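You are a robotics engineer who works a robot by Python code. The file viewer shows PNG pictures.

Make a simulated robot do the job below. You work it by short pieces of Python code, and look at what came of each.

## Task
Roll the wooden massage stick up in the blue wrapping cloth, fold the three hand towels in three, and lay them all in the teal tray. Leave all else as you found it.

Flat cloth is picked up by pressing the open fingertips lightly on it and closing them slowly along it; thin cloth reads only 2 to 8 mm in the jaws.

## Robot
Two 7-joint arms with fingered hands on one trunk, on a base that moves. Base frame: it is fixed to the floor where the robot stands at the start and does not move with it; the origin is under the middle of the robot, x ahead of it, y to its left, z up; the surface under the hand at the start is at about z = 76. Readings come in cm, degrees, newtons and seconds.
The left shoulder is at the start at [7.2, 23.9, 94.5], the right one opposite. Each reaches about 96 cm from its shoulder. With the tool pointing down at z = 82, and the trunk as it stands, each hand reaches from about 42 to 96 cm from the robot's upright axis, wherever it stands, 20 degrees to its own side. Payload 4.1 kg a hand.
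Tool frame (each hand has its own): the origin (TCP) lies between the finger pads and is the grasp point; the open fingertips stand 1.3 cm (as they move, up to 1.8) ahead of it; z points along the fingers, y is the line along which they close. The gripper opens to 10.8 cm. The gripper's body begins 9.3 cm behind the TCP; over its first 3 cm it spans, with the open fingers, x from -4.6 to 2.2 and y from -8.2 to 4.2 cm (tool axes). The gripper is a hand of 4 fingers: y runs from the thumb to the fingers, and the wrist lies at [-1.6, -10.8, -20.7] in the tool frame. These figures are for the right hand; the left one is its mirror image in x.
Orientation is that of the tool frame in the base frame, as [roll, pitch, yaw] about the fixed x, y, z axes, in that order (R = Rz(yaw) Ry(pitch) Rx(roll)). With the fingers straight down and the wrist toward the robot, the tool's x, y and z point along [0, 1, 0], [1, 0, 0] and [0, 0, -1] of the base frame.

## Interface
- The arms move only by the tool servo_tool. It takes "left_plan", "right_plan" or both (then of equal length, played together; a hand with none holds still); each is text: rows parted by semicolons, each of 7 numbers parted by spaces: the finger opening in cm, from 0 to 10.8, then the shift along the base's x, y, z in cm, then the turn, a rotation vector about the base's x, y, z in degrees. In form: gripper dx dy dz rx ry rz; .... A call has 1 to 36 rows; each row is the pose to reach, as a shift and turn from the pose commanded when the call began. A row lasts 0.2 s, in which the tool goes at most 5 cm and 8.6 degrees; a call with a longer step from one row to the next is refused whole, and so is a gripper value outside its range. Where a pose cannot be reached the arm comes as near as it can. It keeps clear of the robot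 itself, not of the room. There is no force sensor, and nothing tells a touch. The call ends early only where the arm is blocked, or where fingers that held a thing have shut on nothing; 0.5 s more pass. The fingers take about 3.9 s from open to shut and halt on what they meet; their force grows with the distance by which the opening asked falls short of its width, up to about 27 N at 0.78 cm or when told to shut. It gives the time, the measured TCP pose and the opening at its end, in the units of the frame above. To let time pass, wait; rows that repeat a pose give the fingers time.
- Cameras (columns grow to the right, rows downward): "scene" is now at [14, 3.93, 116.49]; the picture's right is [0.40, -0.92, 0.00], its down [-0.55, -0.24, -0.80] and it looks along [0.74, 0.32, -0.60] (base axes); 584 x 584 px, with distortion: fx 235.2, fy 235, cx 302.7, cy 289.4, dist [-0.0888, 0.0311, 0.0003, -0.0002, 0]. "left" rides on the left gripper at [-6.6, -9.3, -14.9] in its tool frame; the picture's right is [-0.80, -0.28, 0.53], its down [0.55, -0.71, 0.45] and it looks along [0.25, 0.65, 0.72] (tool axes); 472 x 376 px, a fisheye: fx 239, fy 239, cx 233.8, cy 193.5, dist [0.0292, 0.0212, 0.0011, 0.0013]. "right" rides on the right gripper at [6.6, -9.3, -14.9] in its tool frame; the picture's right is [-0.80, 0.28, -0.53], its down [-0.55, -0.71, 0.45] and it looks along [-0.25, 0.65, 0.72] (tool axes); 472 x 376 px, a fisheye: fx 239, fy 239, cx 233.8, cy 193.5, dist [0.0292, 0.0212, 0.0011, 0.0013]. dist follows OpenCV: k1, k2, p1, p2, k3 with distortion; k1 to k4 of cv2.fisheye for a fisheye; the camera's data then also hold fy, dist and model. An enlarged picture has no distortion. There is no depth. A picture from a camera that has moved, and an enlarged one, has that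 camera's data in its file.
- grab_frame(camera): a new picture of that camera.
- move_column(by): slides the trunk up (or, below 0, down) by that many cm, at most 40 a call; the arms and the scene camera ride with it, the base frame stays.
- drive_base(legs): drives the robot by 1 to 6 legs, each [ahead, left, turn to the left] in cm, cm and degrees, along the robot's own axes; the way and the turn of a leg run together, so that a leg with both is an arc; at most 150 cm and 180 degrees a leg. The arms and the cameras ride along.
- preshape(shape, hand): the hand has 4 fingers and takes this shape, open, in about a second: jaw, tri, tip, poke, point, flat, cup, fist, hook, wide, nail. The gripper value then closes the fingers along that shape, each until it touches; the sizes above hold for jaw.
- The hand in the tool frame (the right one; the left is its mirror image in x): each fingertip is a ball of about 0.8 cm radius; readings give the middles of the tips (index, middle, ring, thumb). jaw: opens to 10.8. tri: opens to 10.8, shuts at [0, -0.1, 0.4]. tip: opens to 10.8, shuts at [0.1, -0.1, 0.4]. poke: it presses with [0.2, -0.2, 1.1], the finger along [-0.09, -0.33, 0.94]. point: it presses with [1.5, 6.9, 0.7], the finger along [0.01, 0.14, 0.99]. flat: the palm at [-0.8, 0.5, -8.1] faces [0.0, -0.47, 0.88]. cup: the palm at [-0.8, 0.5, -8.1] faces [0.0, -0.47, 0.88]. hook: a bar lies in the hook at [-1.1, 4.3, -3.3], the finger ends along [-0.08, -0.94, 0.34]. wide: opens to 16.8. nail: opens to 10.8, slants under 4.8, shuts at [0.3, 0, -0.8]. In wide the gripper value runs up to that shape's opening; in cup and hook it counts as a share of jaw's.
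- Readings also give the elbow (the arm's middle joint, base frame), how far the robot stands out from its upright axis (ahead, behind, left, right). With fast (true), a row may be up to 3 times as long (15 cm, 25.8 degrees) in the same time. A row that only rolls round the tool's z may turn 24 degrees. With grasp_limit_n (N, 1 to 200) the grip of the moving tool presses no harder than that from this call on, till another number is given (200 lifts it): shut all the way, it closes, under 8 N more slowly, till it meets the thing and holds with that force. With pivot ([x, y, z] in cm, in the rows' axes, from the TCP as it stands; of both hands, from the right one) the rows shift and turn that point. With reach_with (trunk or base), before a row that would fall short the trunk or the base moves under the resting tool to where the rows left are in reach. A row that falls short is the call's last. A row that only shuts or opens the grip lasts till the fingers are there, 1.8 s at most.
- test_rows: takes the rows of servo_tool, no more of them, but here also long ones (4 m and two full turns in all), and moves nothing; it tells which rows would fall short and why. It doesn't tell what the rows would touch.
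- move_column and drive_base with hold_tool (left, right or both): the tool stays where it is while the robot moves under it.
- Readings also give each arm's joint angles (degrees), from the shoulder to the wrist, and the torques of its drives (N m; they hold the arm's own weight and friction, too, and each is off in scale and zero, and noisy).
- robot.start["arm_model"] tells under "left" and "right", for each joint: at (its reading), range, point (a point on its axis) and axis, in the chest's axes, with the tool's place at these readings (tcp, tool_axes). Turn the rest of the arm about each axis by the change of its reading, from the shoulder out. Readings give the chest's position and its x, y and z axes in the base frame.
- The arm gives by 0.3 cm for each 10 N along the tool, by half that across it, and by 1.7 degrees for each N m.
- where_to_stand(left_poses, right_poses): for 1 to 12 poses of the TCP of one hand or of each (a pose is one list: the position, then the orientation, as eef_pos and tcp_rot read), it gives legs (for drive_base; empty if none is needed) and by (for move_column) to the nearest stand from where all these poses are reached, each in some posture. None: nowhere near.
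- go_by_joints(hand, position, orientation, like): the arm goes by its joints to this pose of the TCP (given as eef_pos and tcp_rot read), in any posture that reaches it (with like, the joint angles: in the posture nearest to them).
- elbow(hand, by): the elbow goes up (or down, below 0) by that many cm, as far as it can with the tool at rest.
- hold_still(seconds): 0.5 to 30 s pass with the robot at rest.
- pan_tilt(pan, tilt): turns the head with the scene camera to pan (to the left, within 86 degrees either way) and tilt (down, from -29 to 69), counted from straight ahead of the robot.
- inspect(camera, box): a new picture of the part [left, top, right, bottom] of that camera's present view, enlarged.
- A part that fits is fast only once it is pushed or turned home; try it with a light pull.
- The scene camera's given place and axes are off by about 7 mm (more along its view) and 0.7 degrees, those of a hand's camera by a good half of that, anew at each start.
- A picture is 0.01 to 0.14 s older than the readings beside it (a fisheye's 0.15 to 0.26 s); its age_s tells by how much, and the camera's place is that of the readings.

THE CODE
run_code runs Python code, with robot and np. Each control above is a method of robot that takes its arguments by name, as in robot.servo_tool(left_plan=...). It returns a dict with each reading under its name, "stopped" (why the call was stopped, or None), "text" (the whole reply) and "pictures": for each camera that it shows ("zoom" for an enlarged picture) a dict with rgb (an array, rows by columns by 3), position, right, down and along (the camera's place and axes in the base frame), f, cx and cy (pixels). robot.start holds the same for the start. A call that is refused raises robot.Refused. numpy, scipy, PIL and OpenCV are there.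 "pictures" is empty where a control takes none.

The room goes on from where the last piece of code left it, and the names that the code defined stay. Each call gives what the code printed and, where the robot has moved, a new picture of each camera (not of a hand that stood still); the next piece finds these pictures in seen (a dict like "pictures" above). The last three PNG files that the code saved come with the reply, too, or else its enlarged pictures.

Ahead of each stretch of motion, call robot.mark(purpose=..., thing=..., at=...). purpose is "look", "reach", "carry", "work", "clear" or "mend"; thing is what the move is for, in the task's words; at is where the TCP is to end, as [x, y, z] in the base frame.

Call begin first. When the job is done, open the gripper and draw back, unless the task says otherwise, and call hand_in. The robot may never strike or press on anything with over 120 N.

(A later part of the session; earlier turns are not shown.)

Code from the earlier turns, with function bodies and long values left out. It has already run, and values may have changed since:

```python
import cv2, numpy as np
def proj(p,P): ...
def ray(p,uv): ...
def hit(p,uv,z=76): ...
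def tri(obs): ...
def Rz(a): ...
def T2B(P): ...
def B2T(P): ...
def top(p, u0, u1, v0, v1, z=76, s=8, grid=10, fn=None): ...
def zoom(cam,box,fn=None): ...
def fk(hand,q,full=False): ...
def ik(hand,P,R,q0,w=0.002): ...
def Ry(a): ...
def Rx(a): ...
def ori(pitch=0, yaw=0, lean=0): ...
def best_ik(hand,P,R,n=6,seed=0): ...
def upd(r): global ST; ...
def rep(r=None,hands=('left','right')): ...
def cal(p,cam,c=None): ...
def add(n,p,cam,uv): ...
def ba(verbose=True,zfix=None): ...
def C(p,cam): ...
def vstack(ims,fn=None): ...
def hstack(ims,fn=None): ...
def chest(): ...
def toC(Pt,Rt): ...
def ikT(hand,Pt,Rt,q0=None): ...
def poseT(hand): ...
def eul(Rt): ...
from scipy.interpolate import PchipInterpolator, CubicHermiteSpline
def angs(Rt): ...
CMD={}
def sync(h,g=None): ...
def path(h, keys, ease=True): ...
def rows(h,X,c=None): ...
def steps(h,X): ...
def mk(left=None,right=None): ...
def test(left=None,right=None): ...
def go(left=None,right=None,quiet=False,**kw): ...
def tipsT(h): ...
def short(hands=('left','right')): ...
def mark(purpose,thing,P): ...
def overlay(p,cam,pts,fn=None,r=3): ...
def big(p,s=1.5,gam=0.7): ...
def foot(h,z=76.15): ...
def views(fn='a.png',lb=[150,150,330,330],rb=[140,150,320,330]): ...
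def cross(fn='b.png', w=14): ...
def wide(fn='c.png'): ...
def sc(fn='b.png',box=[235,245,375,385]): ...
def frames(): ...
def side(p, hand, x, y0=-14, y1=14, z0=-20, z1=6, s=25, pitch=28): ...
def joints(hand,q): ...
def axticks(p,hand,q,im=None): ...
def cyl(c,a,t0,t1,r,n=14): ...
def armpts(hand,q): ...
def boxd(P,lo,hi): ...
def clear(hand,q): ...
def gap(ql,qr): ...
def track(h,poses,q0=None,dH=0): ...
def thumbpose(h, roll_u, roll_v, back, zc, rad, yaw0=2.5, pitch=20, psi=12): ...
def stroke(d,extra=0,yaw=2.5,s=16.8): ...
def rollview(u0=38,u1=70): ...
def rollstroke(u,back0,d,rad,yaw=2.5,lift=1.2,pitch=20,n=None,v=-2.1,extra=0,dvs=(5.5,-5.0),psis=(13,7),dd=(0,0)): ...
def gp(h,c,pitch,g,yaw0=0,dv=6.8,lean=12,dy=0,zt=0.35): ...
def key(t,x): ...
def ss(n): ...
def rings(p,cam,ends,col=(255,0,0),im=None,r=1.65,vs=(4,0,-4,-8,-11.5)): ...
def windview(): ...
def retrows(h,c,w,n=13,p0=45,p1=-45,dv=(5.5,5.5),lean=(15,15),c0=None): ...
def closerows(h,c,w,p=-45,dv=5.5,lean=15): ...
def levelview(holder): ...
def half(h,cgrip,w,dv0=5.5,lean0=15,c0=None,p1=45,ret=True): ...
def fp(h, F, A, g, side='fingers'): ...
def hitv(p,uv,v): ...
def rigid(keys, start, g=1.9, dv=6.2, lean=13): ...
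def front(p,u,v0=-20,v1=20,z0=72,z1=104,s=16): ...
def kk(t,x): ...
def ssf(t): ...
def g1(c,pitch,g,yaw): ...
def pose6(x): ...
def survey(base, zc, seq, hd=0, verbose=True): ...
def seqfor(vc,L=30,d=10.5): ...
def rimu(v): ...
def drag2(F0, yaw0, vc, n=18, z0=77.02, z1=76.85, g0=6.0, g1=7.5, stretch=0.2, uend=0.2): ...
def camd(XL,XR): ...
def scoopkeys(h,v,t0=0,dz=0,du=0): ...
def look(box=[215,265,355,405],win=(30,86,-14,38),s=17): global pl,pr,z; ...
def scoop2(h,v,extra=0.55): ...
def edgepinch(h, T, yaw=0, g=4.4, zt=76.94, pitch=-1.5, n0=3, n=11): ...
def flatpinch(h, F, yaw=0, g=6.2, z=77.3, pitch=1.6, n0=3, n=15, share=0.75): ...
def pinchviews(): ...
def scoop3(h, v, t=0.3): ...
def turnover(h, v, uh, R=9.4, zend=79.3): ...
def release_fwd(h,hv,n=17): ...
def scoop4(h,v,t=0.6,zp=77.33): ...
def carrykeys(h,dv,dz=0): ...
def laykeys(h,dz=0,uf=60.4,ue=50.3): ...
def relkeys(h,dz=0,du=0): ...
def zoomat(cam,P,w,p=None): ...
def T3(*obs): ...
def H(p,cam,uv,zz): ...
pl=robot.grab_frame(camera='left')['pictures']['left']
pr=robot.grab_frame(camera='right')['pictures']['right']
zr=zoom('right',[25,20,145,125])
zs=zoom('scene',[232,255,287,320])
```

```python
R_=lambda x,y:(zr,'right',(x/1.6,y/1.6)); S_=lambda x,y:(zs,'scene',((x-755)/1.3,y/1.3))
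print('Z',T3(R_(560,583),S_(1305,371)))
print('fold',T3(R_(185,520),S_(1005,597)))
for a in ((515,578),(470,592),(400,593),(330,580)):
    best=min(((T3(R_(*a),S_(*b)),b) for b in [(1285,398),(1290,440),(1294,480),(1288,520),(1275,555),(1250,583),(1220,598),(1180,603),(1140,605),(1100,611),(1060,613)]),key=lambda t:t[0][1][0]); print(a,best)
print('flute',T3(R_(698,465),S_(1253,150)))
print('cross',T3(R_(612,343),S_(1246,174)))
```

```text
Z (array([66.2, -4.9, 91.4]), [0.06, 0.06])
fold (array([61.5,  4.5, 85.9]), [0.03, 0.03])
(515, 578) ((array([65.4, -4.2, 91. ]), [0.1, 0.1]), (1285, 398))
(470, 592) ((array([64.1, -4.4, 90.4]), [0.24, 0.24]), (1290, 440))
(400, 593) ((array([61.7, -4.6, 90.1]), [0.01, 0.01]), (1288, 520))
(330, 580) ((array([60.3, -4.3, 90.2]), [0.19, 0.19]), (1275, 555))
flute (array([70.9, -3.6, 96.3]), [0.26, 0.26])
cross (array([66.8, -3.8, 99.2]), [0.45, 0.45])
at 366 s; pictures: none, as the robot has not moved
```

```python
def pinchpose(P,A,g,dy=0): return np.r_[np.array(P,float)-ori(*A)@[0,dy,0.35],A,g]
c=CMD['left']; PL=c[:3]+ori(*c[3:6])@[0,0,0.35]; print(PL)
AR=[0,38,82]; print(ori(*AR).round(2))
Zp=np.r_[PL[:2]+(Rz(-52)@[0.2,-3.9,0])[:2],91.4]; t=(Rz(-52)@[1,0,0]); print(Zp,t)
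pre=pinchpose(Zp+t*6+[0,0,1.8],AR,5,dy=0.8)
KL=[kk(12,pinchpose(PL,[25,-82,0],0)),(16,None,None,0)]
KR=[(8,[65,-20,95],[8,30,48],5.2),kk(16,pre)]
test(KL,KR)
X=path('right',KR); o=track('right',[(x[:3],x[3:6]) for x in X]+[(pre[:3]-t*8,AR)])
for q in o[::3]+[o[-1]]: print(q[0].round(),round(q[1],1),q[2])
X=path('left',KL); o=track('left',[(x[:3],x[3:6]) for x in X]); print(o[-1][0].round(),o[-1][1])
```

```text
[ 66.13  -1.07 120.68]
[[-0.09  0.79 -0.61]
 [ 0.11  0.62  0.78]
 [ 0.99  0.   -0.14]]
[63.18 -3.63 91.4 ] [ 0.62 -0.79  0.  ]
rows 16 {'left': (np.float64(0.01), np.float64(5.98)), 'right': (np.float64(1.69), np.float64(7.87))}
every row is in reach
left fingertips at the last pose, as now bent (base frame): [[62.0, 20.6, 121.1], [63.6, 21.4, 121.1], [64.9, 22.8, 121.3], [61.9, 22.3, 120.6]]
right fingertips at the last pose, as now bent (base frame): [[66.8, 17.7, 94.1], [67.0, 17.6, 92.3], [67.7, 17.4, 90.5], [63.4, 11.7, 92.9]]
[ 40.  57. -90. 117. -24. -50. 102.] 0.0 {'table': np.float64(23.5), 'tray': np.float64(19.4), 'W': array([ 45.3, -36.8, 110.9]), 'a6': array([-0.45, -0.34, -0.82])}
[ 40.  57. -84. 109. -16. -27. 109.] 0.0 {'table': np.float64(23.3), 'tray': np.float64(19.2), 'W': array([ 51.3, -38.9, 110.5]), 'a6': array([-0.52, -0.27, -0.81])}
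[ 43.  51. -83.  94.  -4.   1. 113.] 0.0 {'table': np.float64(20.7), 'tray': np.float64(16.6), 'W': array([ 58.9, -40.1, 107.7]), 'a6': array([-0.64, -0.16, -0.75])}
[ 47.  43. -87.  79.   5.  23. 116.] 0.0 {'table': np.float64(17.0), 'tray': np.float64(12.9), 'W': array([ 64.2, -38.7, 103.6]), 'a6': array([-0.71, -0.11, -0.69])}
[ 50.  29. -93.  57.  12.  46. 121.] 0.0 {'table': np.float64(11.9), 'tray': np.float64(7.8), 'W': array([ 68.6, -35.1,  98.1]), 'a6': array([-0.75, -0.09, -0.65])}
[ 50.  17. -98.  34.  18.  64. 126.] 0.0 {'table': np.float64(8.3), 'tray': np.float64(4.2), 'W': array([ 70.7, -32.1,  94.5]), 'a6': array([-0.76, -0.08, -0.65])}
[ 48.  18. -93.  52.  14.  48. 122.] 0.0 {'table': np.float64(8.7), 'tray': np.float64(4.6), 'W': array([ 65.7, -25.8,  94.5]), 'a6': array([-0.8 , -0.08, -0.6 ])}
[ 48.  62. -36. 113. 114. -51. -37.] 6.398919319988309e-13
at 366 s; pictures: scene
```

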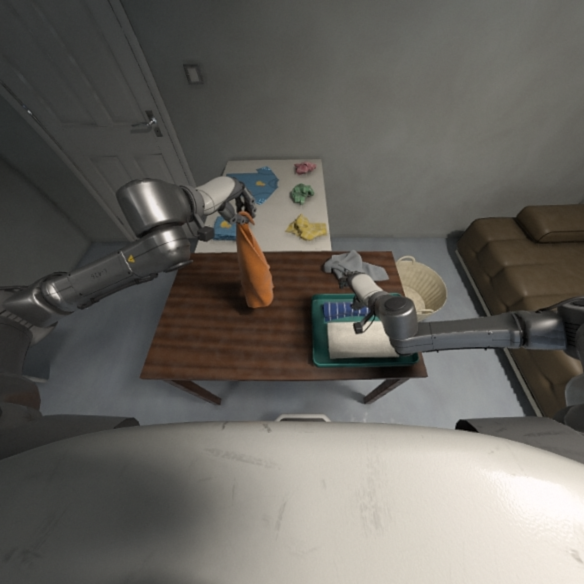

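```python
PL=np.array([63.5,-1.0,122.0])
Zp=np.r_[PL[:2]+(Rz(-52)@[0.2,-3.9,0])[:2],92.7]
pre=pinchpose(Zp+t*6+[0,0,1.8],AR,5,dy=0.8)
KL=[kk(14,pinchpose(PL,[25,-82,0],0)),(17,None,None,0)]
KR=[(8,[63,-21,96],[8,30,46],5.2),kk(17,pre)]
test(KL,KR)
mark('reach','orange hand towel',pre[:3])
r=go(KL,KR)
```

```text
rows 17 {'left': (np.float64(0.28), np.float64(5.11)), 'right': (np.float64(1.64), np.float64(7.6))}
every row is in reach
left fingertips at the last pose, as now bent (base frame): [[59.5, 19.8, 122.4], [61.2, 20.6, 122.4], [62.4, 22.0, 122.6], [59.4, 21.5, 121.9]]
right fingertips at the last pose, as now bent (base frame): [[64.3, 16.9, 95.4], [64.6, 16.8, 93.6], [65.2, 16.5, 91.8], [60.9, 10.8, 94.2]]
t 370.2 left P [ 63.49  -0.84 122.29] A [ 25.  -82.1   0.1] err [ 0.01  0.01 -0.03] w 0.63 cmd 0.0 q [ 52  69 -42 119 118 -45 -35] tq [18.64 10.13  8.6   0.32 -0.4   0.86  0.06]
     tool tips [[-0.92, 0.99, 0.39], [1.03, 0.97, 0.3], [2.69, 0.54, -0.06], [-0.12, -0.57, 0.2]] tip z [121.55 121.63 121.78 121.07]
t 370.2 right P [63.79 -9.08 94.57] A [-0.8 37.3 82.1] err [-0.03 -0.02  0.02] w 5.08 cmd 5.0 q [ 49  25 -94  53  14  53 124] tq [20.72  4.29  7.69  1.83  0.14  1.05  0.  ]
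     tool tips [[0.88, 3.26, 0.38], [-1.05, 3.17, 0.39], [-2.78, 3.29, 0.04], [-0.27, -3.41, 0.33]] tip z [94.58 92.67 91.   93.46]
at 370 s; pictures: scene, right, left
```

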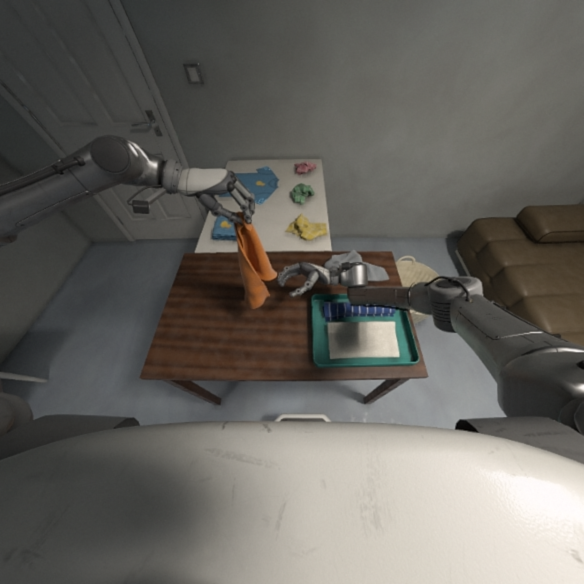

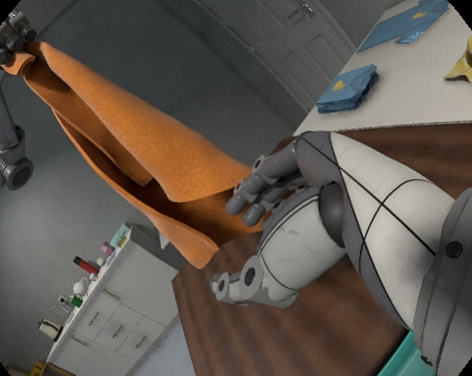

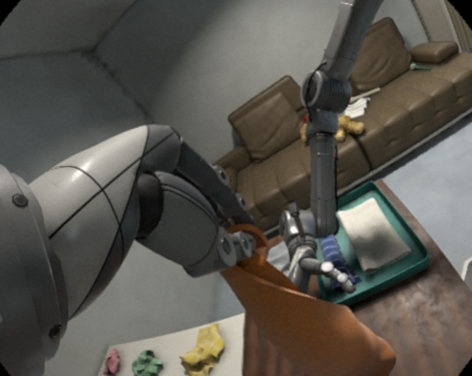

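```python
pl=robot.grab_frame(camera='left')['pictures']['left']; pr=robot.grab_frame(camera='right')['pictures']['right']
hstack([big(pl),big(pr)],'b.png')
zr=zoomat('right',Zp,170); zs=zoom('scene',[228,240,308,320])
hstack([big(zr,1.6,0.8),big(zs,1.3,0.9)],'a.png')
```

```text
at 371 s; pictures: b.png, a.png
```

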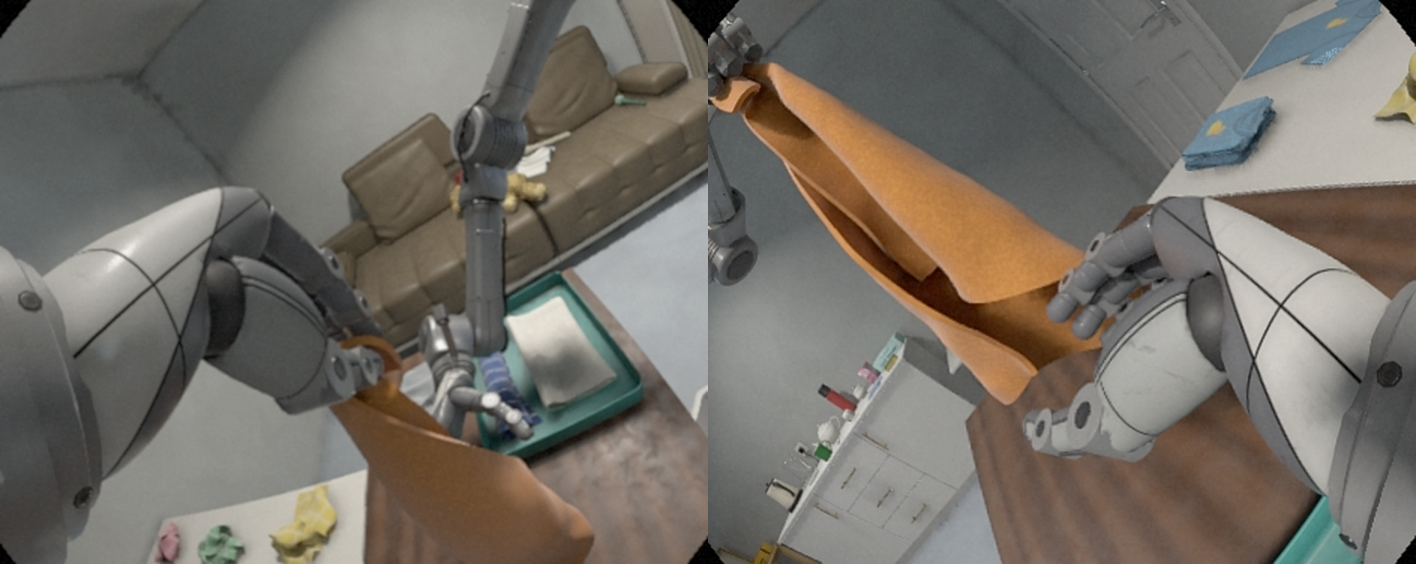

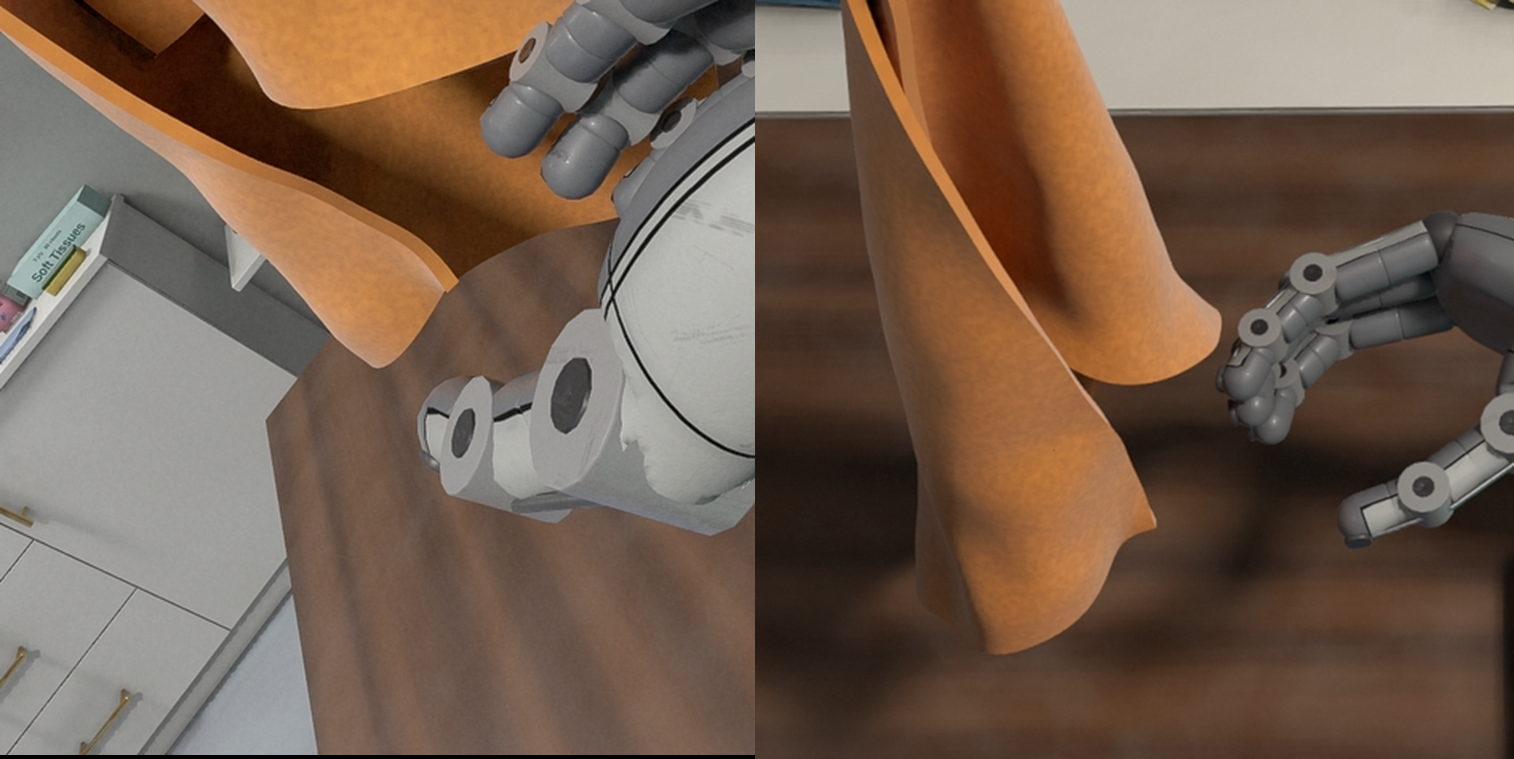

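```python
print('Z',T3(R_(447,291),S_(1155,528)))
for a in ((428,322),(405,352),(380,366)):
    best=min(((T3(R_(*a),S_(*b)),b) for b in [(1135,535),(1118,550),(1105,578),(1088,605),(1060,632),(1030,648),(1000,654)]),key=lambda t:t[0][1][0]); print(a,best)
for a in ((400,235),(320,185)):
    best=min(((T3(R_(*a),S_(*b)),b) for b in [(1145,495),(1135,470),(1122,440),(1105,415),(1085,385),(1060,350)]),key=lambda t:t[0][1][0]); print(a,best)
zr=zoomat('right',Zp,170); zs=zoom('scene',[228,240,308,320])
hstack([big(zr,1.6,0.8),big(zs,1.3,0.9)],'a.png')
```

```text
Z (array([61.9, -3.8, 92.4]), [0.0, 0.0])
(428, 322) ((array([60.6, -2. , 91.3]), [0.07, 0.07]), (1105, 578))
(405, 352) ((array([59.5, -1.5, 91.2]), [0.03, 0.03]), (1088, 605))
(380, 366) ((array([58.4, -0.6, 91.1]), [0.01, 0.01]), (1060, 632))
(400, 235) ((array([62.2, -3.6, 94.3]), [0.16, 0.16]), (1145, 495))
(320, 185) ((array([62.3, -3.2, 96.9]), [0.16, 0.16]), (1122, 440))
at 371 s; pictures: a.png
```

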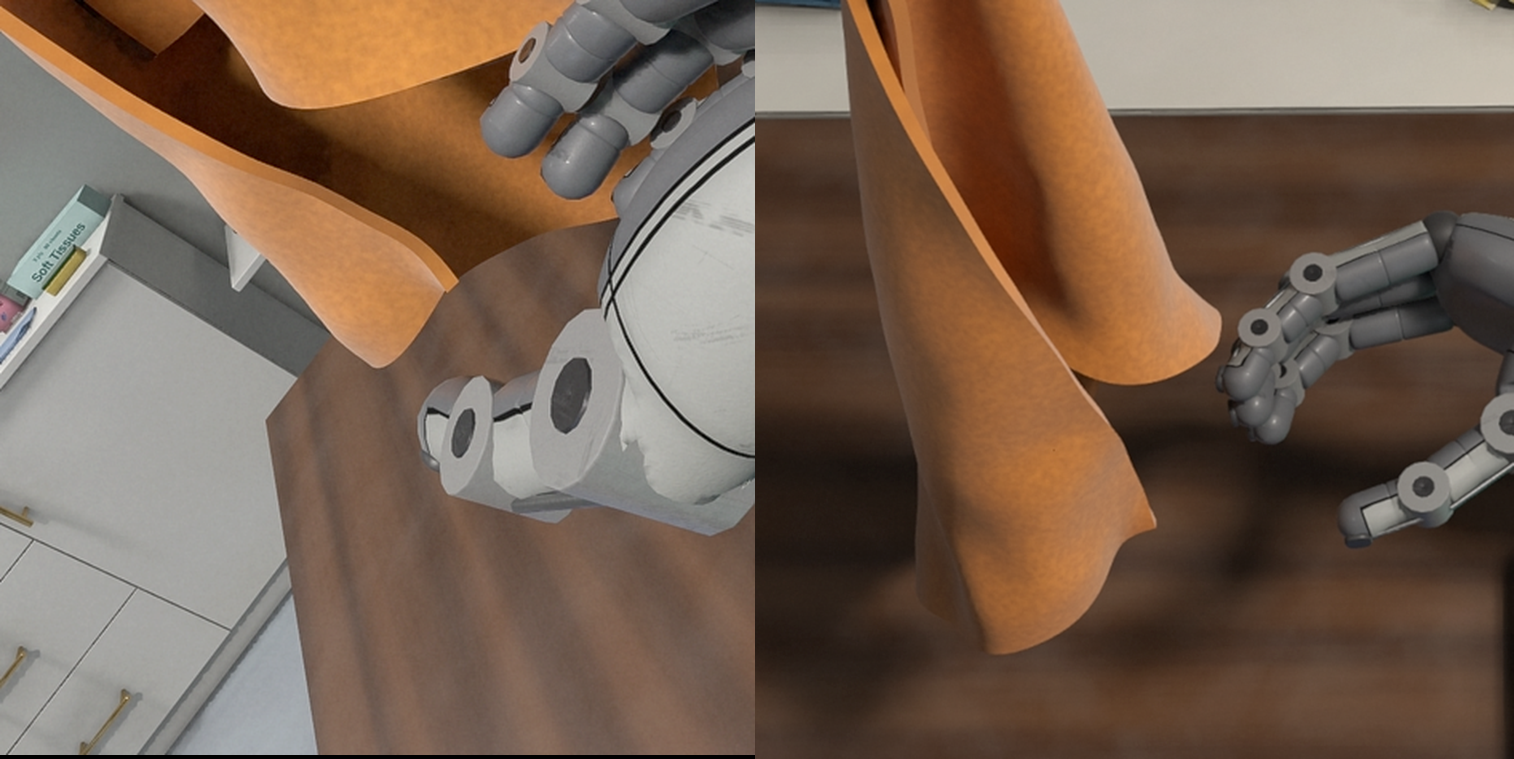

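```python
P=np.array([61.0,-2.4,93.75]); d=ori(*AR)[:,2]
KR=[kk(3,pinchpose(P-d*3.2,AR,4.6,dy=0.5)),kk(6,pinchpose(P,AR,4.0,dy=0.4)),kk(14,pinchpose(P,AR,0))]
mark('reach','orange hand towel',P)
r=go(None,KR,grasp_limit_n=10)
```

```text
t 376.9 right P [61.16 -2.67 93.79] A [-0.8 37.3 82.1] err [-0.05  0.01 -0.01] w 0.6 cmd 0.0 q [ 48  20 -92  56  14  46 122] tq [20.45  3.03  7.38  3.32  0.06  0.95  0.  ]
     tool tips [[0.86, 0.88, 0.41], [-1.06, 0.92, 0.35], [-2.73, 0.63, 0.04], [0.12, -0.68, 0.18]] tip z [93.78 91.89 90.28 93.09]
at 377 s; pictures: scene, right
```

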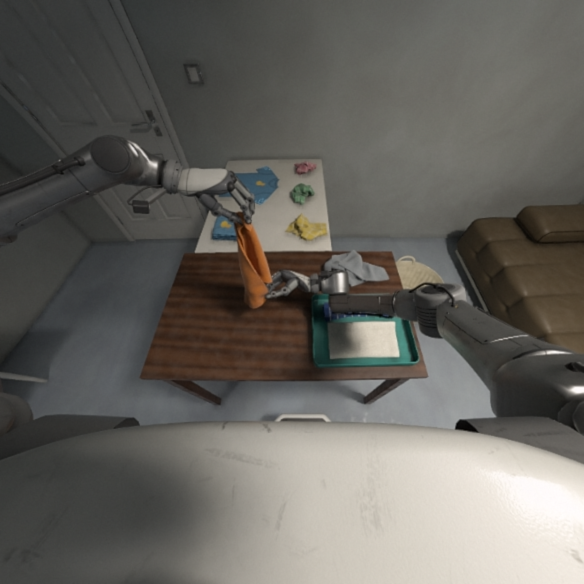

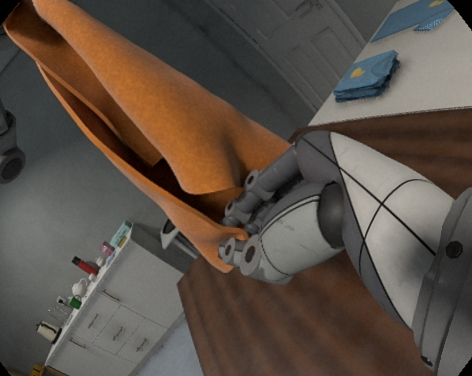

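```python
pr=robot.grab_frame(camera='right')['pictures']['right']
zr=zoomat('right',P,150); zs=zoom('scene',[228,240,308,320])
hstack([big(zr,1.6,0.8),big(zs,1.3,0.9)],'a.png')
def pair(keys,PL0,PR0,AL0,AR0):
    # keys: (row, left point, left angles, right point, right angles); the pinch points are interpolated
    ts=np.array([0]+[k[0] for k in keys],float); Kk=np.array([np.r_[PL0,AL0,PR0,AR0]]+[np.r_[k[1],k[2],k[3],k[4]] for k in keys],float)
    d=PchipInterpolator(ts,Kk).derivative()(ts); d[0]*=.3; d[-1]*=.3
    Y=CubicHermiteSpline(ts,Kk,d)(np.arange(1,ts[-1]+1))
    return np.array([pinchpose(y[:3],y[3:6],0) for y in Y]),np.array([pinchpose(y[6:9],y[9:12],0) for y in Y]),Y
def pp(h): c=CMD[h]; return c[:3]+ori(*c[3:6])@[0,0,0.35]
keys=[(7,[68,5,119.5],[24,-50,0],[60,-7,98],[2,28,62]),(15,[75.5,12.5,111],[22,5,0],[62,-8.5,101.5],[8,5,28]),(24,[80,15.5,102],[20,48,0],[64,-8.5,102],[12,-15,0])]
XL,XR,Y=pair(keys,pp('left'),pp('right'),CMD['left'][3:6],CMD['right'][3:6])
print(np.linalg.norm(Y[:,:3]-Y[:,6:9],axis=1).round(1)); print(camd(XL,XR))
test(XL,XR)
for h,X in (('left',XL),('right',XR)):
    o=track(h,[(x[:3],x[3:6]) for x in X]); print([q[0].round().tolist() for q in o[::6]+[o[-1]]])
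```

```text
[28.1 27.6 27.  26.5 26.2 26.  25.9 25.8 25.7 25.7 25.7 25.9 26.2 26.5 26.7 26.9 27.2 27.4 27.7 28.  28.3 28.6 28.8 28.8]
[44.  43.6 42.9 41.9 40.7 39.3 37.7 35.7 33.3 30.6 27.7 25.  22.5 20.6 19.1 18.1 17.6 17.6 18.2 19.  19.9 20.8 21.4 21.8]
rows 24 {'left': (np.float64(1.89), np.float64(7.51)), 'right': (np.float64(1.15), np.float64(6.03))}
every row is in reach
left fingertips at the last pose, as now bent (base frame): [[70.8, 42.8, 102.3], [69.2, 43.5, 102.3], [67.3, 43.6, 102.5], [69.5, 41.6, 102.0]]
right fingertips at the last pose, as now bent (base frame): [[63.7, 15.2, 102.2], [63.8, 13.3, 102.1], [63.6, 11.6, 102.5], [62.2, 14.3, 102.0]]
[[51.0, 70.0, -42.0, 119.0, 117.0, -43.0, -34.0], [40.0, 73.0, -44.0, 127.0, 65.0, -32.0, 17.0], [28.0, 52.0, -36.0, 122.0, 15.0, -63.0, 54.0], [31.0, 34.0, -39.0, 102.0, -9.0, -86.0, 74.0], [35.0, 26.0, -40.0, 85.0, -15.0, -94.0, 85.0]]
[[48.0, 22.0, -92.0, 58.0, 13.0, 44.0, 121.0], [45.0, 39.0, -84.0, 92.0, 3.0, 6.0, 120.0], [51.0, 40.0, -88.0, 115.0, -2.0, -47.0, 122.0], [61.0, 26.0, -91.0, 115.0, 9.0, -90.0, 120.0], [64.0, 18.0, -90.0, 107.0, 18.0, -106.0, 118.0]]
at 377 s; pictures: scene, a.png
```

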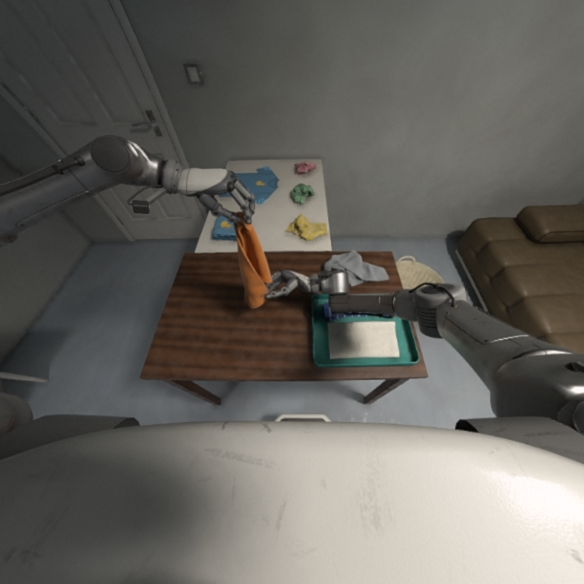

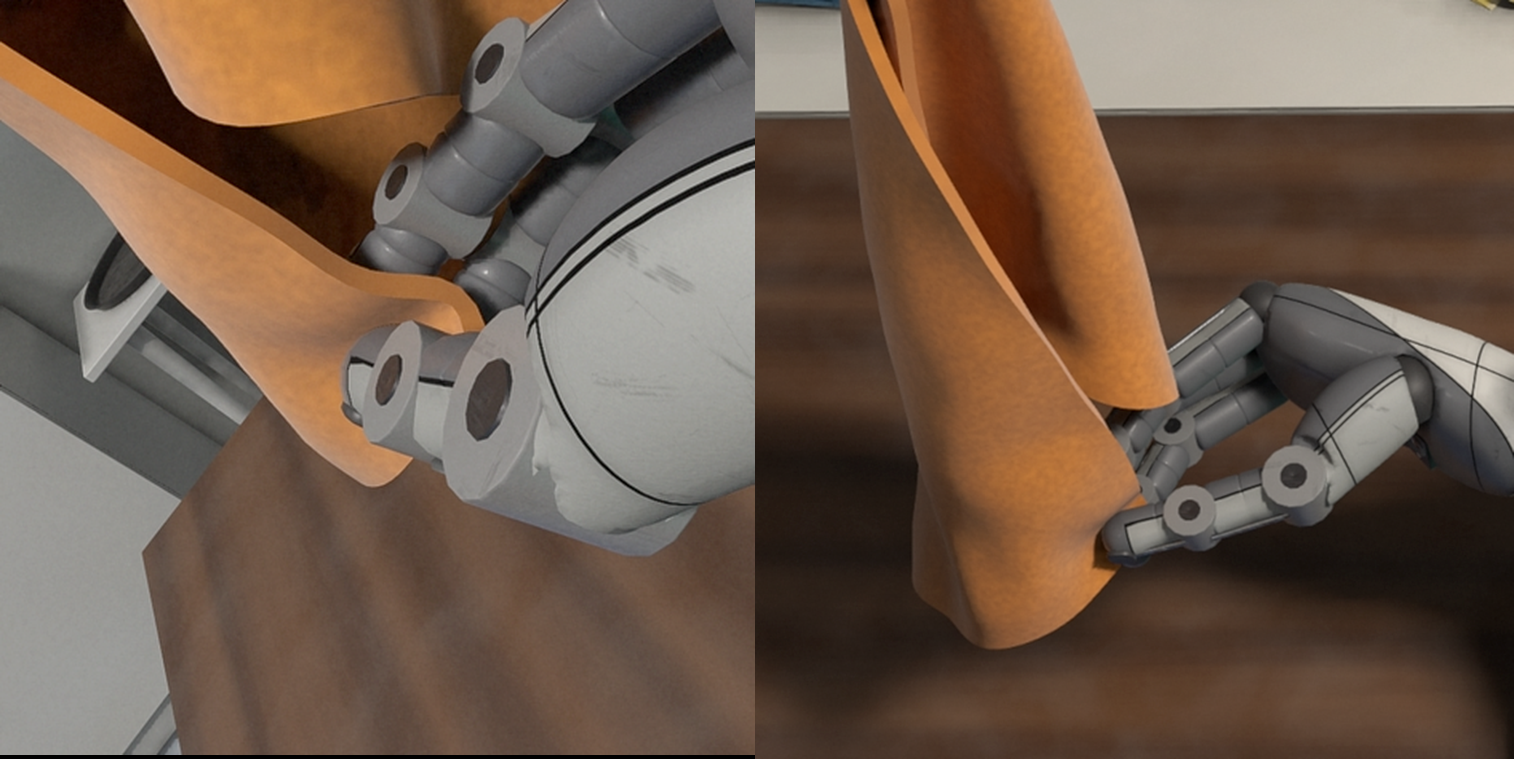

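```python
keys=[(7,[68,5,119.5],[24,-50,0],[60,-7,98],[4,28,62]),(15,[75.5,12.5,111],[24,5,0],[62,-8.5,101.5],[14,8,28]),(24,[80,15.5,102],[25,48,0],[64,-8.5,102],[22,-8,0])]
XL,XR,Y=pair(keys,pp('left'),pp('right'),CMD['left'][3:6],CMD['right'][3:6])
mark('work','orange hand towel',[72,3.5,102])
r=go(XL,XR)
```

```text
t 382.6 left P [ 79.89  15.37 102.31] A [25.  47.9 -0.1] err [-0.01 -0.02 -0.01] w 0.18 cmd 0.0 q [ 35  26 -43  86 -20 -94  88] tq [20.53  5.72  5.28  6.88 -1.8   0.28  0.04]
     tool tips [[-0.85, 0.82, 0.43], [0.95, 0.9, 0.43], [2.67, 0.34, -0.02], [-0.1, -0.69, 0.27]] tip z [101.47 101.5  101.67 100.97]
t 382.6 right P [ 63.8   -8.46 102.36] A [21.8 -8.1 -0.1] err [-0.07  0.02  0.04] w 0.3 cmd 0.0 q [  56   17  -89  108   -2 -106  107] tq [17.82  0.11  9.25  4.69 -1.63 -0.19  0.25]
     tool tips [[0.91, 0.93, 0.4], [-0.94, 0.83, 0.36], [-2.67, 0.31, 0.04], [0.1, -0.52, 0.25]] tip z [101.53 101.54 101.64 101.13]
at 383 s; pictures: scene, right, left
```

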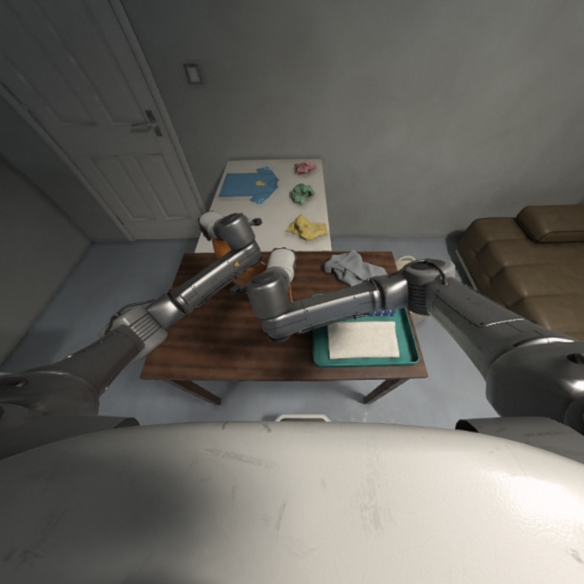

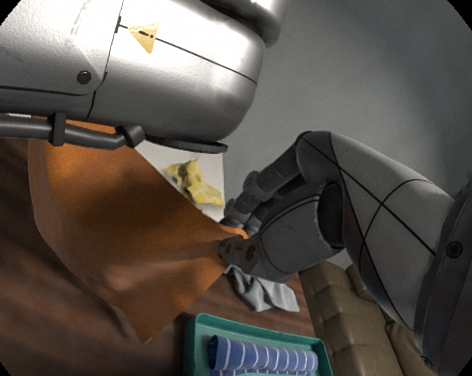

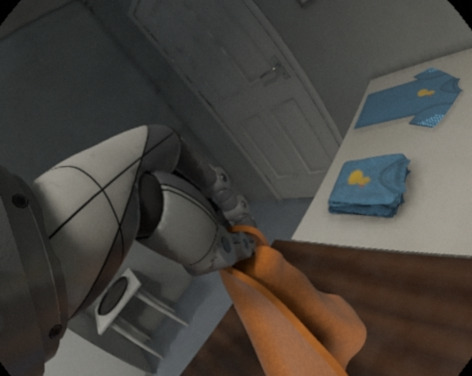

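```python
pl=robot.grab_frame(camera='left')['pictures']['left']; pr=robot.grab_frame(camera='right')['pictures']['right']
hstack([big(pl),big(pr)],'b.png')
zs=zoom('scene',[190,205,330,345],'a.png')
```

```text
at 386 s; pictures: b.png, a.png
```

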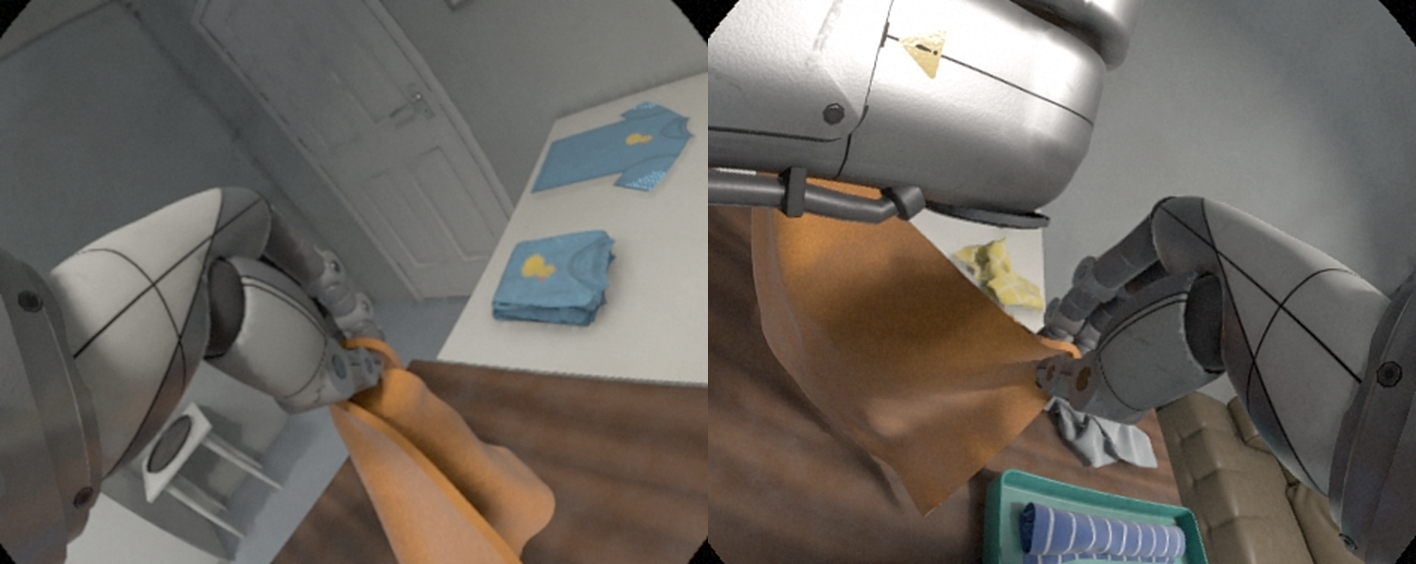

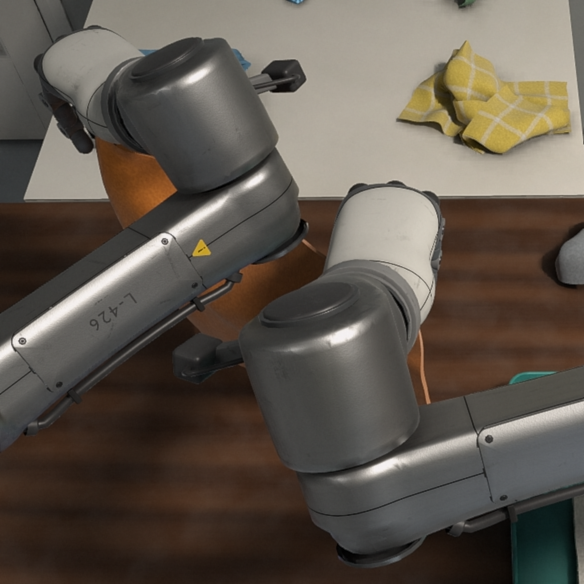

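```python
print('W',T3((pr,'right',(146,343)),(zs,'scene',(429,403))))
n=np.array([-0.83,0.56,0]); PL0=pp('left'); PR0=pp('right')
def kn(t,s,zz,AL,AR_): return (t,np.r_[(PL0+n*s)[:2],zz],AL,np.r_[(PR0+n*s)[:2],zz],AR_)
keys=[kn(2,-0.8,100.3,[25,48,0],[22,-6,0]),kn(4,5,97.3,[25,50,0],[22,-2,0]),kn(8,14,90,[24,53,0],[22,6,0]),kn(13,20.5,81.5,[22,55,0],[22,12,0]),kn(16,22,78.6,[22,55,0],[22,12,0])]
XL,XR,Y=pair(keys,PL0,PR0,CMD['left'][3:6],CMD['right'][3:6])
test(XL,XR); print(XL[-1],XR[-1])
for h,X in (('left',XL),('right',XR)):
    o=track(h,[(x[:3],x[3:6]) for x in X]); print([(q[0].round().tolist(),q[2]['table'],q[2]['tray']) for q in o[::5]])
```

```text
W (array([ 62.6, -10.1,  84.7]), [1.66, 1.66])
rows 16 {'left': (np.float64(3.9), np.float64(1.22)), 'right': (np.float64(3.9), np.float64(2.17))}
every row is in reach
left fingertips at the last pose, as now bent (base frame): [[49.3, 48.0, 78.9], [47.5, 48.5, 78.9], [45.7, 48.3, 79.1], [48.2, 46.8, 78.4]]
right fingertips at the last pose, as now bent (base frame): [[41.7, 20.8, 78.9], [42.7, 19.1, 78.9], [43.1, 17.3, 79.1], [41.0, 19.2, 78.5]]
[61.66 27.71 78.92 22.   55.    0.    0.  ] [45.61  3.79 78.92 22.   12.    0.    0.  ]
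[([35.0, 26.0, -43.0, 83.0, -19.0, -93.0, 89.0], np.float64(25.2), np.float64(29.6)), ([22.0, 31.0, -43.0, 90.0, -24.0, -91.0, 96.0], np.float64(19.4), np.float64(26.6)), ([11.0, 33.0, -44.0, 87.0, -27.0, -84.0, 106.0], np.float64(12.5), np.float64(25.9)), ([8.0, 33.0, -46.0, 80.0, -29.0, -77.0, 113.0], np.float64(6.9), np.float64(26.8))]
[([56.0, 18.0, -90.0, 106.0, -3.0, -103.0, 107.0], np.float64(29.4), np.float64(25.3)), ([50.0, 10.0, -101.0, 101.0, -11.0, -100.0, 111.0], np.float64(22.1), np.float64(19.5)), ([44.0, 2.0, -112.0, 88.0, -17.0, -91.0, 117.0], np.float64(15.5), np.float64(15.1)), ([40.0, -3.0, -117.0, 75.0, -19.0, -86.0, 122.0], np.float64(12.6), np.float64(13.6))]
at 387 s; pictures: scene
```

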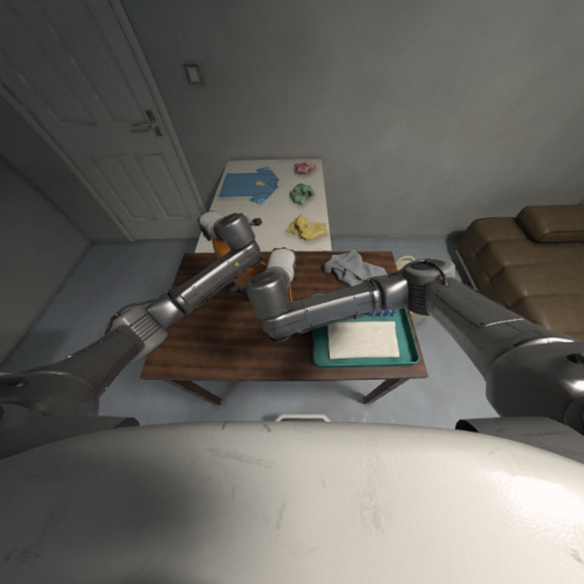

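```python
mark('work','orange hand towel',[53.6,15.7,78.9])
r=go(XL,XR)
```

```text
t 391.4 left P [61.6  27.65 78.92] A [21.8 54.8  0.3] err [-0.07 -0.07 -0.  ] w 0.18 cmd 0.0 q [  8  33 -45  80 -30 -78 112] tq [10.96  7.51  4.31  6.25 -1.59 -0.13  0.02]
     tool tips [[-0.85, 0.82, 0.43], [0.95, 0.9, 0.43], [2.67, 0.34, -0.02], [-0.1, -0.69, 0.27]] tip z [78.02 78.06 78.28 77.61]
t 391.4 right P [45.54  3.79 78.93] A [22.1 12.1  0.2] err [-0.07 -0.01  0.01] w 0.3 cmd 0.0 q [  37   -2 -114   76  -22  -85  119] tq [11.77 -6.    6.01  5.28 -1.38 -0.39  0.14]
     tool tips [[0.89, 0.85, 0.36], [-0.86, 0.65, 0.29], [-2.67, 0.31, 0.04], [0.1, -0.52, 0.25]] tip z [78.12 78.1  78.2  77.7 ]
at 391 s; pictures: scene, right, left
```

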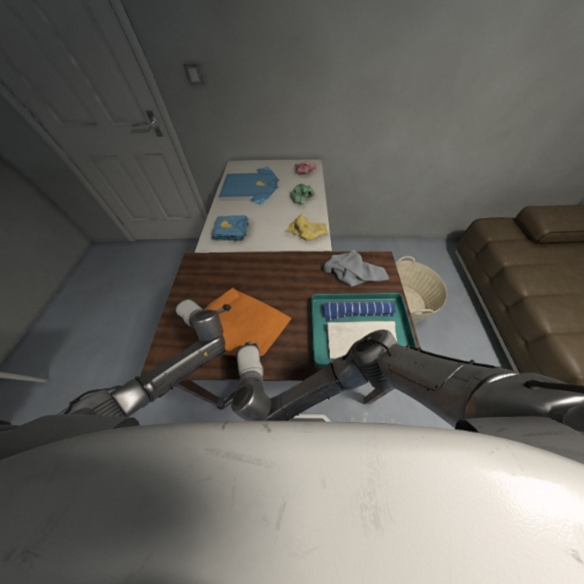

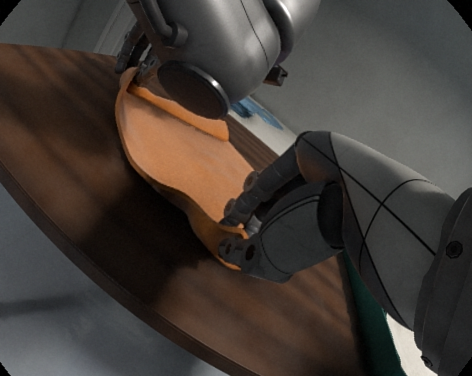

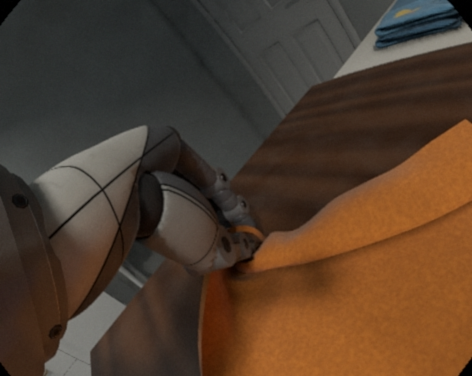

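```python
look(box=[165,250,335,400],win=(36,92,-20,36),s=16)
hstack([top(C(pl,'left'),36,92,-20,36,z=76.4,s=12,grid=5),top(C(pr,'right'),36,92,-20,36,z=76.4,s=12,grid=5)],'a.png')
```

```text
at 391 s; pictures: b.png, c.png, a.png
```

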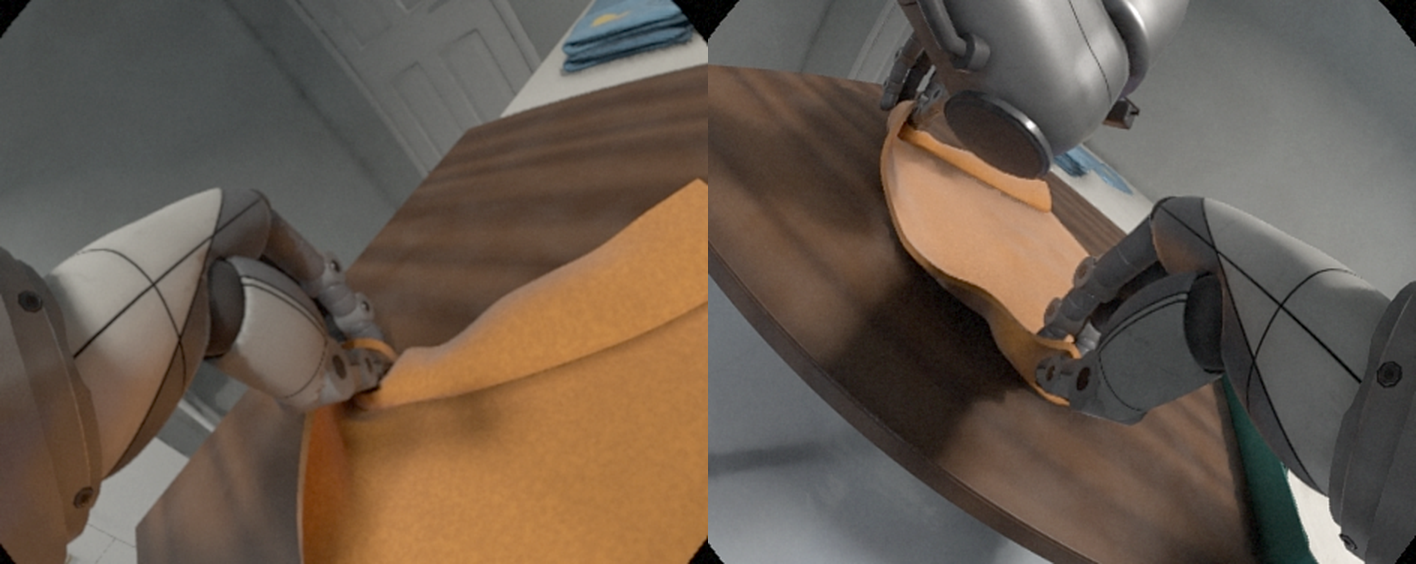

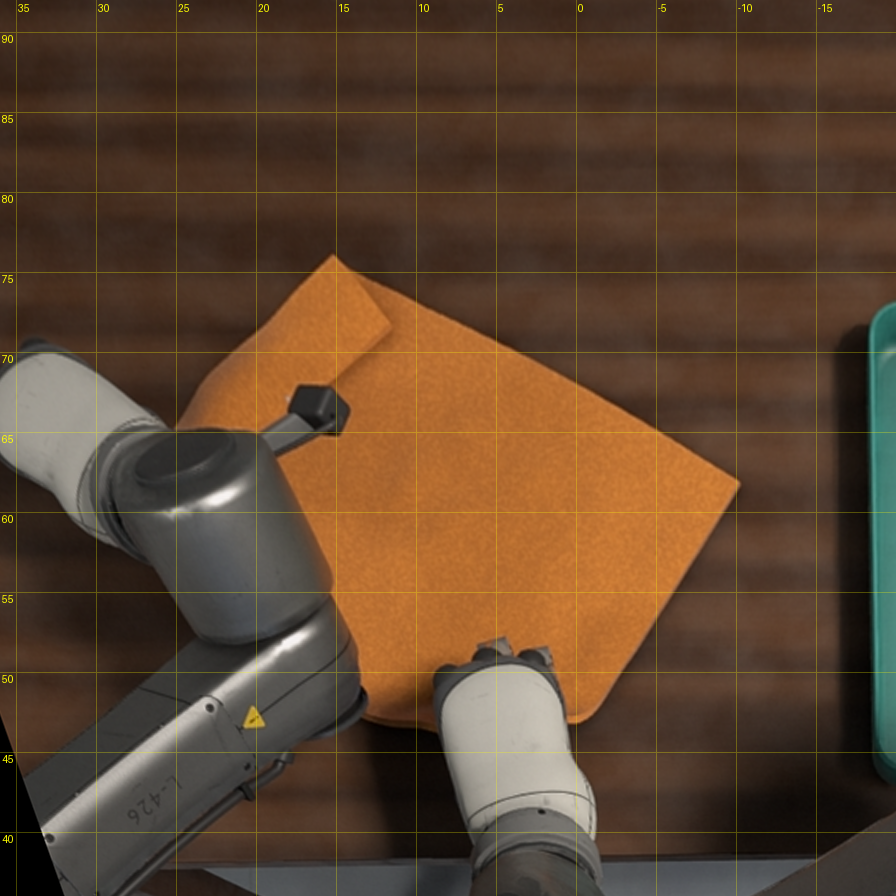

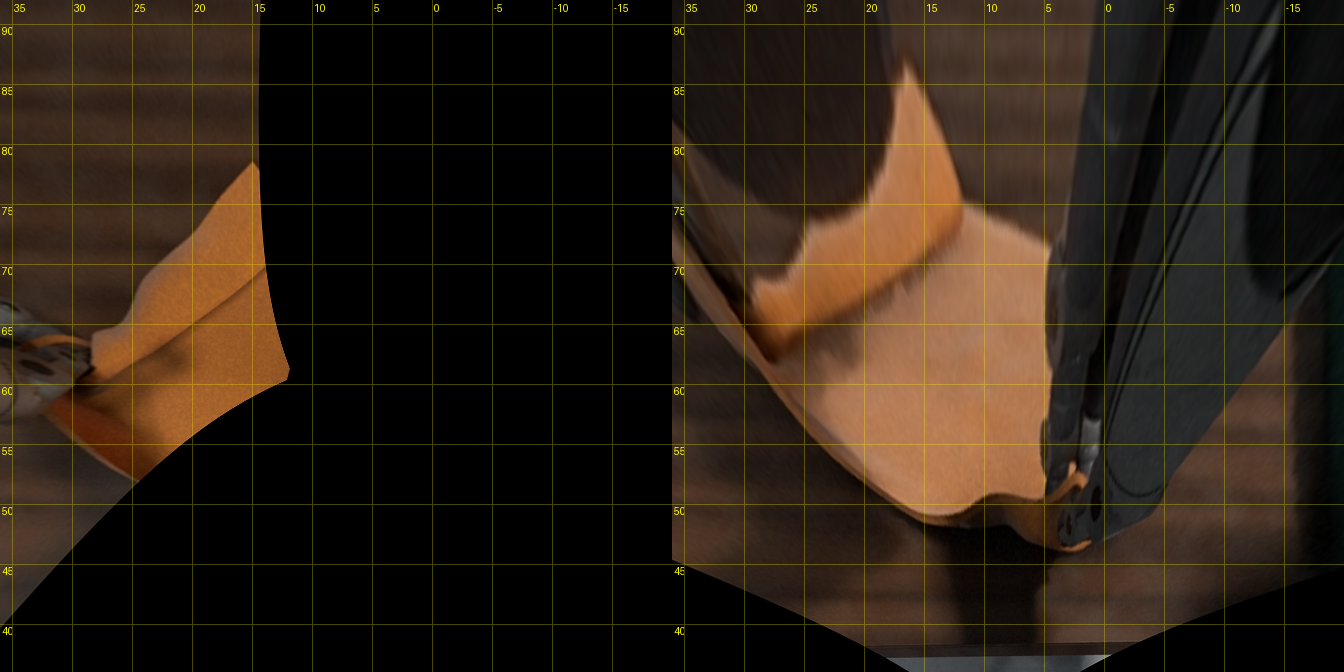

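```python
cl,cr=CMD['left'].copy(),CMD['right'].copy()
hl=fp('left',[45.7,4.5,81.5],[0,45,0],5.0); hr=fp('right',[61.2,-6.0,81.0],[0,50,0],5.0)
dl=np.array([-0.57,-0.82,0])
KL=[(1,None,None,1.4),(5,cl[:3]+dl*1.0+[0,0,0.5],[16,55,0],3.4),(9,cl[:3]+dl*2+[0,0,6.5],[10,53,0],5.0),(16,[51,14,86.5],[4,48,0],5.0),kk(23,hl)]
KR=[(1,None,None,1.4),(5,cr[:3]+[-1.0,0.2,0.5],[14,12,0],3.4),(9,cr[:3]+[-0.3,-0.5,6.0],[8,20,0],5.0),(15,[55,-7,84.5],[2,42,0],5.0),kk(20,hr),kk(23,hr)]
print(camd(path('left',KL),path('right',KR))); test(KL,KR)
mark('reach','orange hand towel',(hl[:3]+hr[:3])/2)
r=go(KL,KR)
```

```text
[29.  29.  28.9 28.8 28.5 28.2 27.9 27.6 27.2 26.1 24.  21.4 18.8 16.5 14.3 12.4 10.9  9.7  8.6  7.7  7.1  6.9  7. ]
rows 23 {'left': (np.float64(2.78), np.float64(1.97)), 'right': (np.float64(3.12), np.float64(4.41))}
every row is in reach
left fingertips at the last pose, as now bent (base frame): [[41.0, 17.4, 81.5], [39.4, 18.3, 81.5], [37.6, 18.4, 81.9], [39.7, 16.3, 81.6]]
right fingertips at the last pose, as now bent (base frame): [[57.8, 13.7, 81.0], [59.4, 12.9, 81.1], [61.0, 11.9, 81.4], [58.0, 12.0, 81.2]]
t 397.5 left P [43.33  2.17 81.9 ] A [ 0.2 45.1  0. ] err [-0.03  0.    0.01] w 4.79 cmd 5.0 q [  -4   22  -59  111  -28 -100  102] tq [ 3.92  0.45  1.71  8.92 -1.76  0.17  0.04]
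     tool tips [[-0.88, 3.28, 0.42], [0.93, 3.3, 0.45], [2.78, 3.4, 0.0], [0.33, -3.25, 0.39]] tip z [80.69 80.66 81.11 80.7 ]
t 397.5 right P [59.01 -8.58 81.42] A [ 0.2 50.1  0. ] err [-0.07 -0.05  0.03] w 4.83 cmd 5.0 q [  58   25 -109   89    6  -34   81] tq [19.61  3.45  8.41  3.72 -0.87  0.17  0.07]
     tool tips [[0.89, 3.31, 0.4], [-0.89, 3.31, 0.4], [-2.8, 3.34, -0.07], [-0.33, -3.28, 0.3]] tip z [80.23 80.23 80.7  80.31]
at 398 s; pictures: scene, right, left
```

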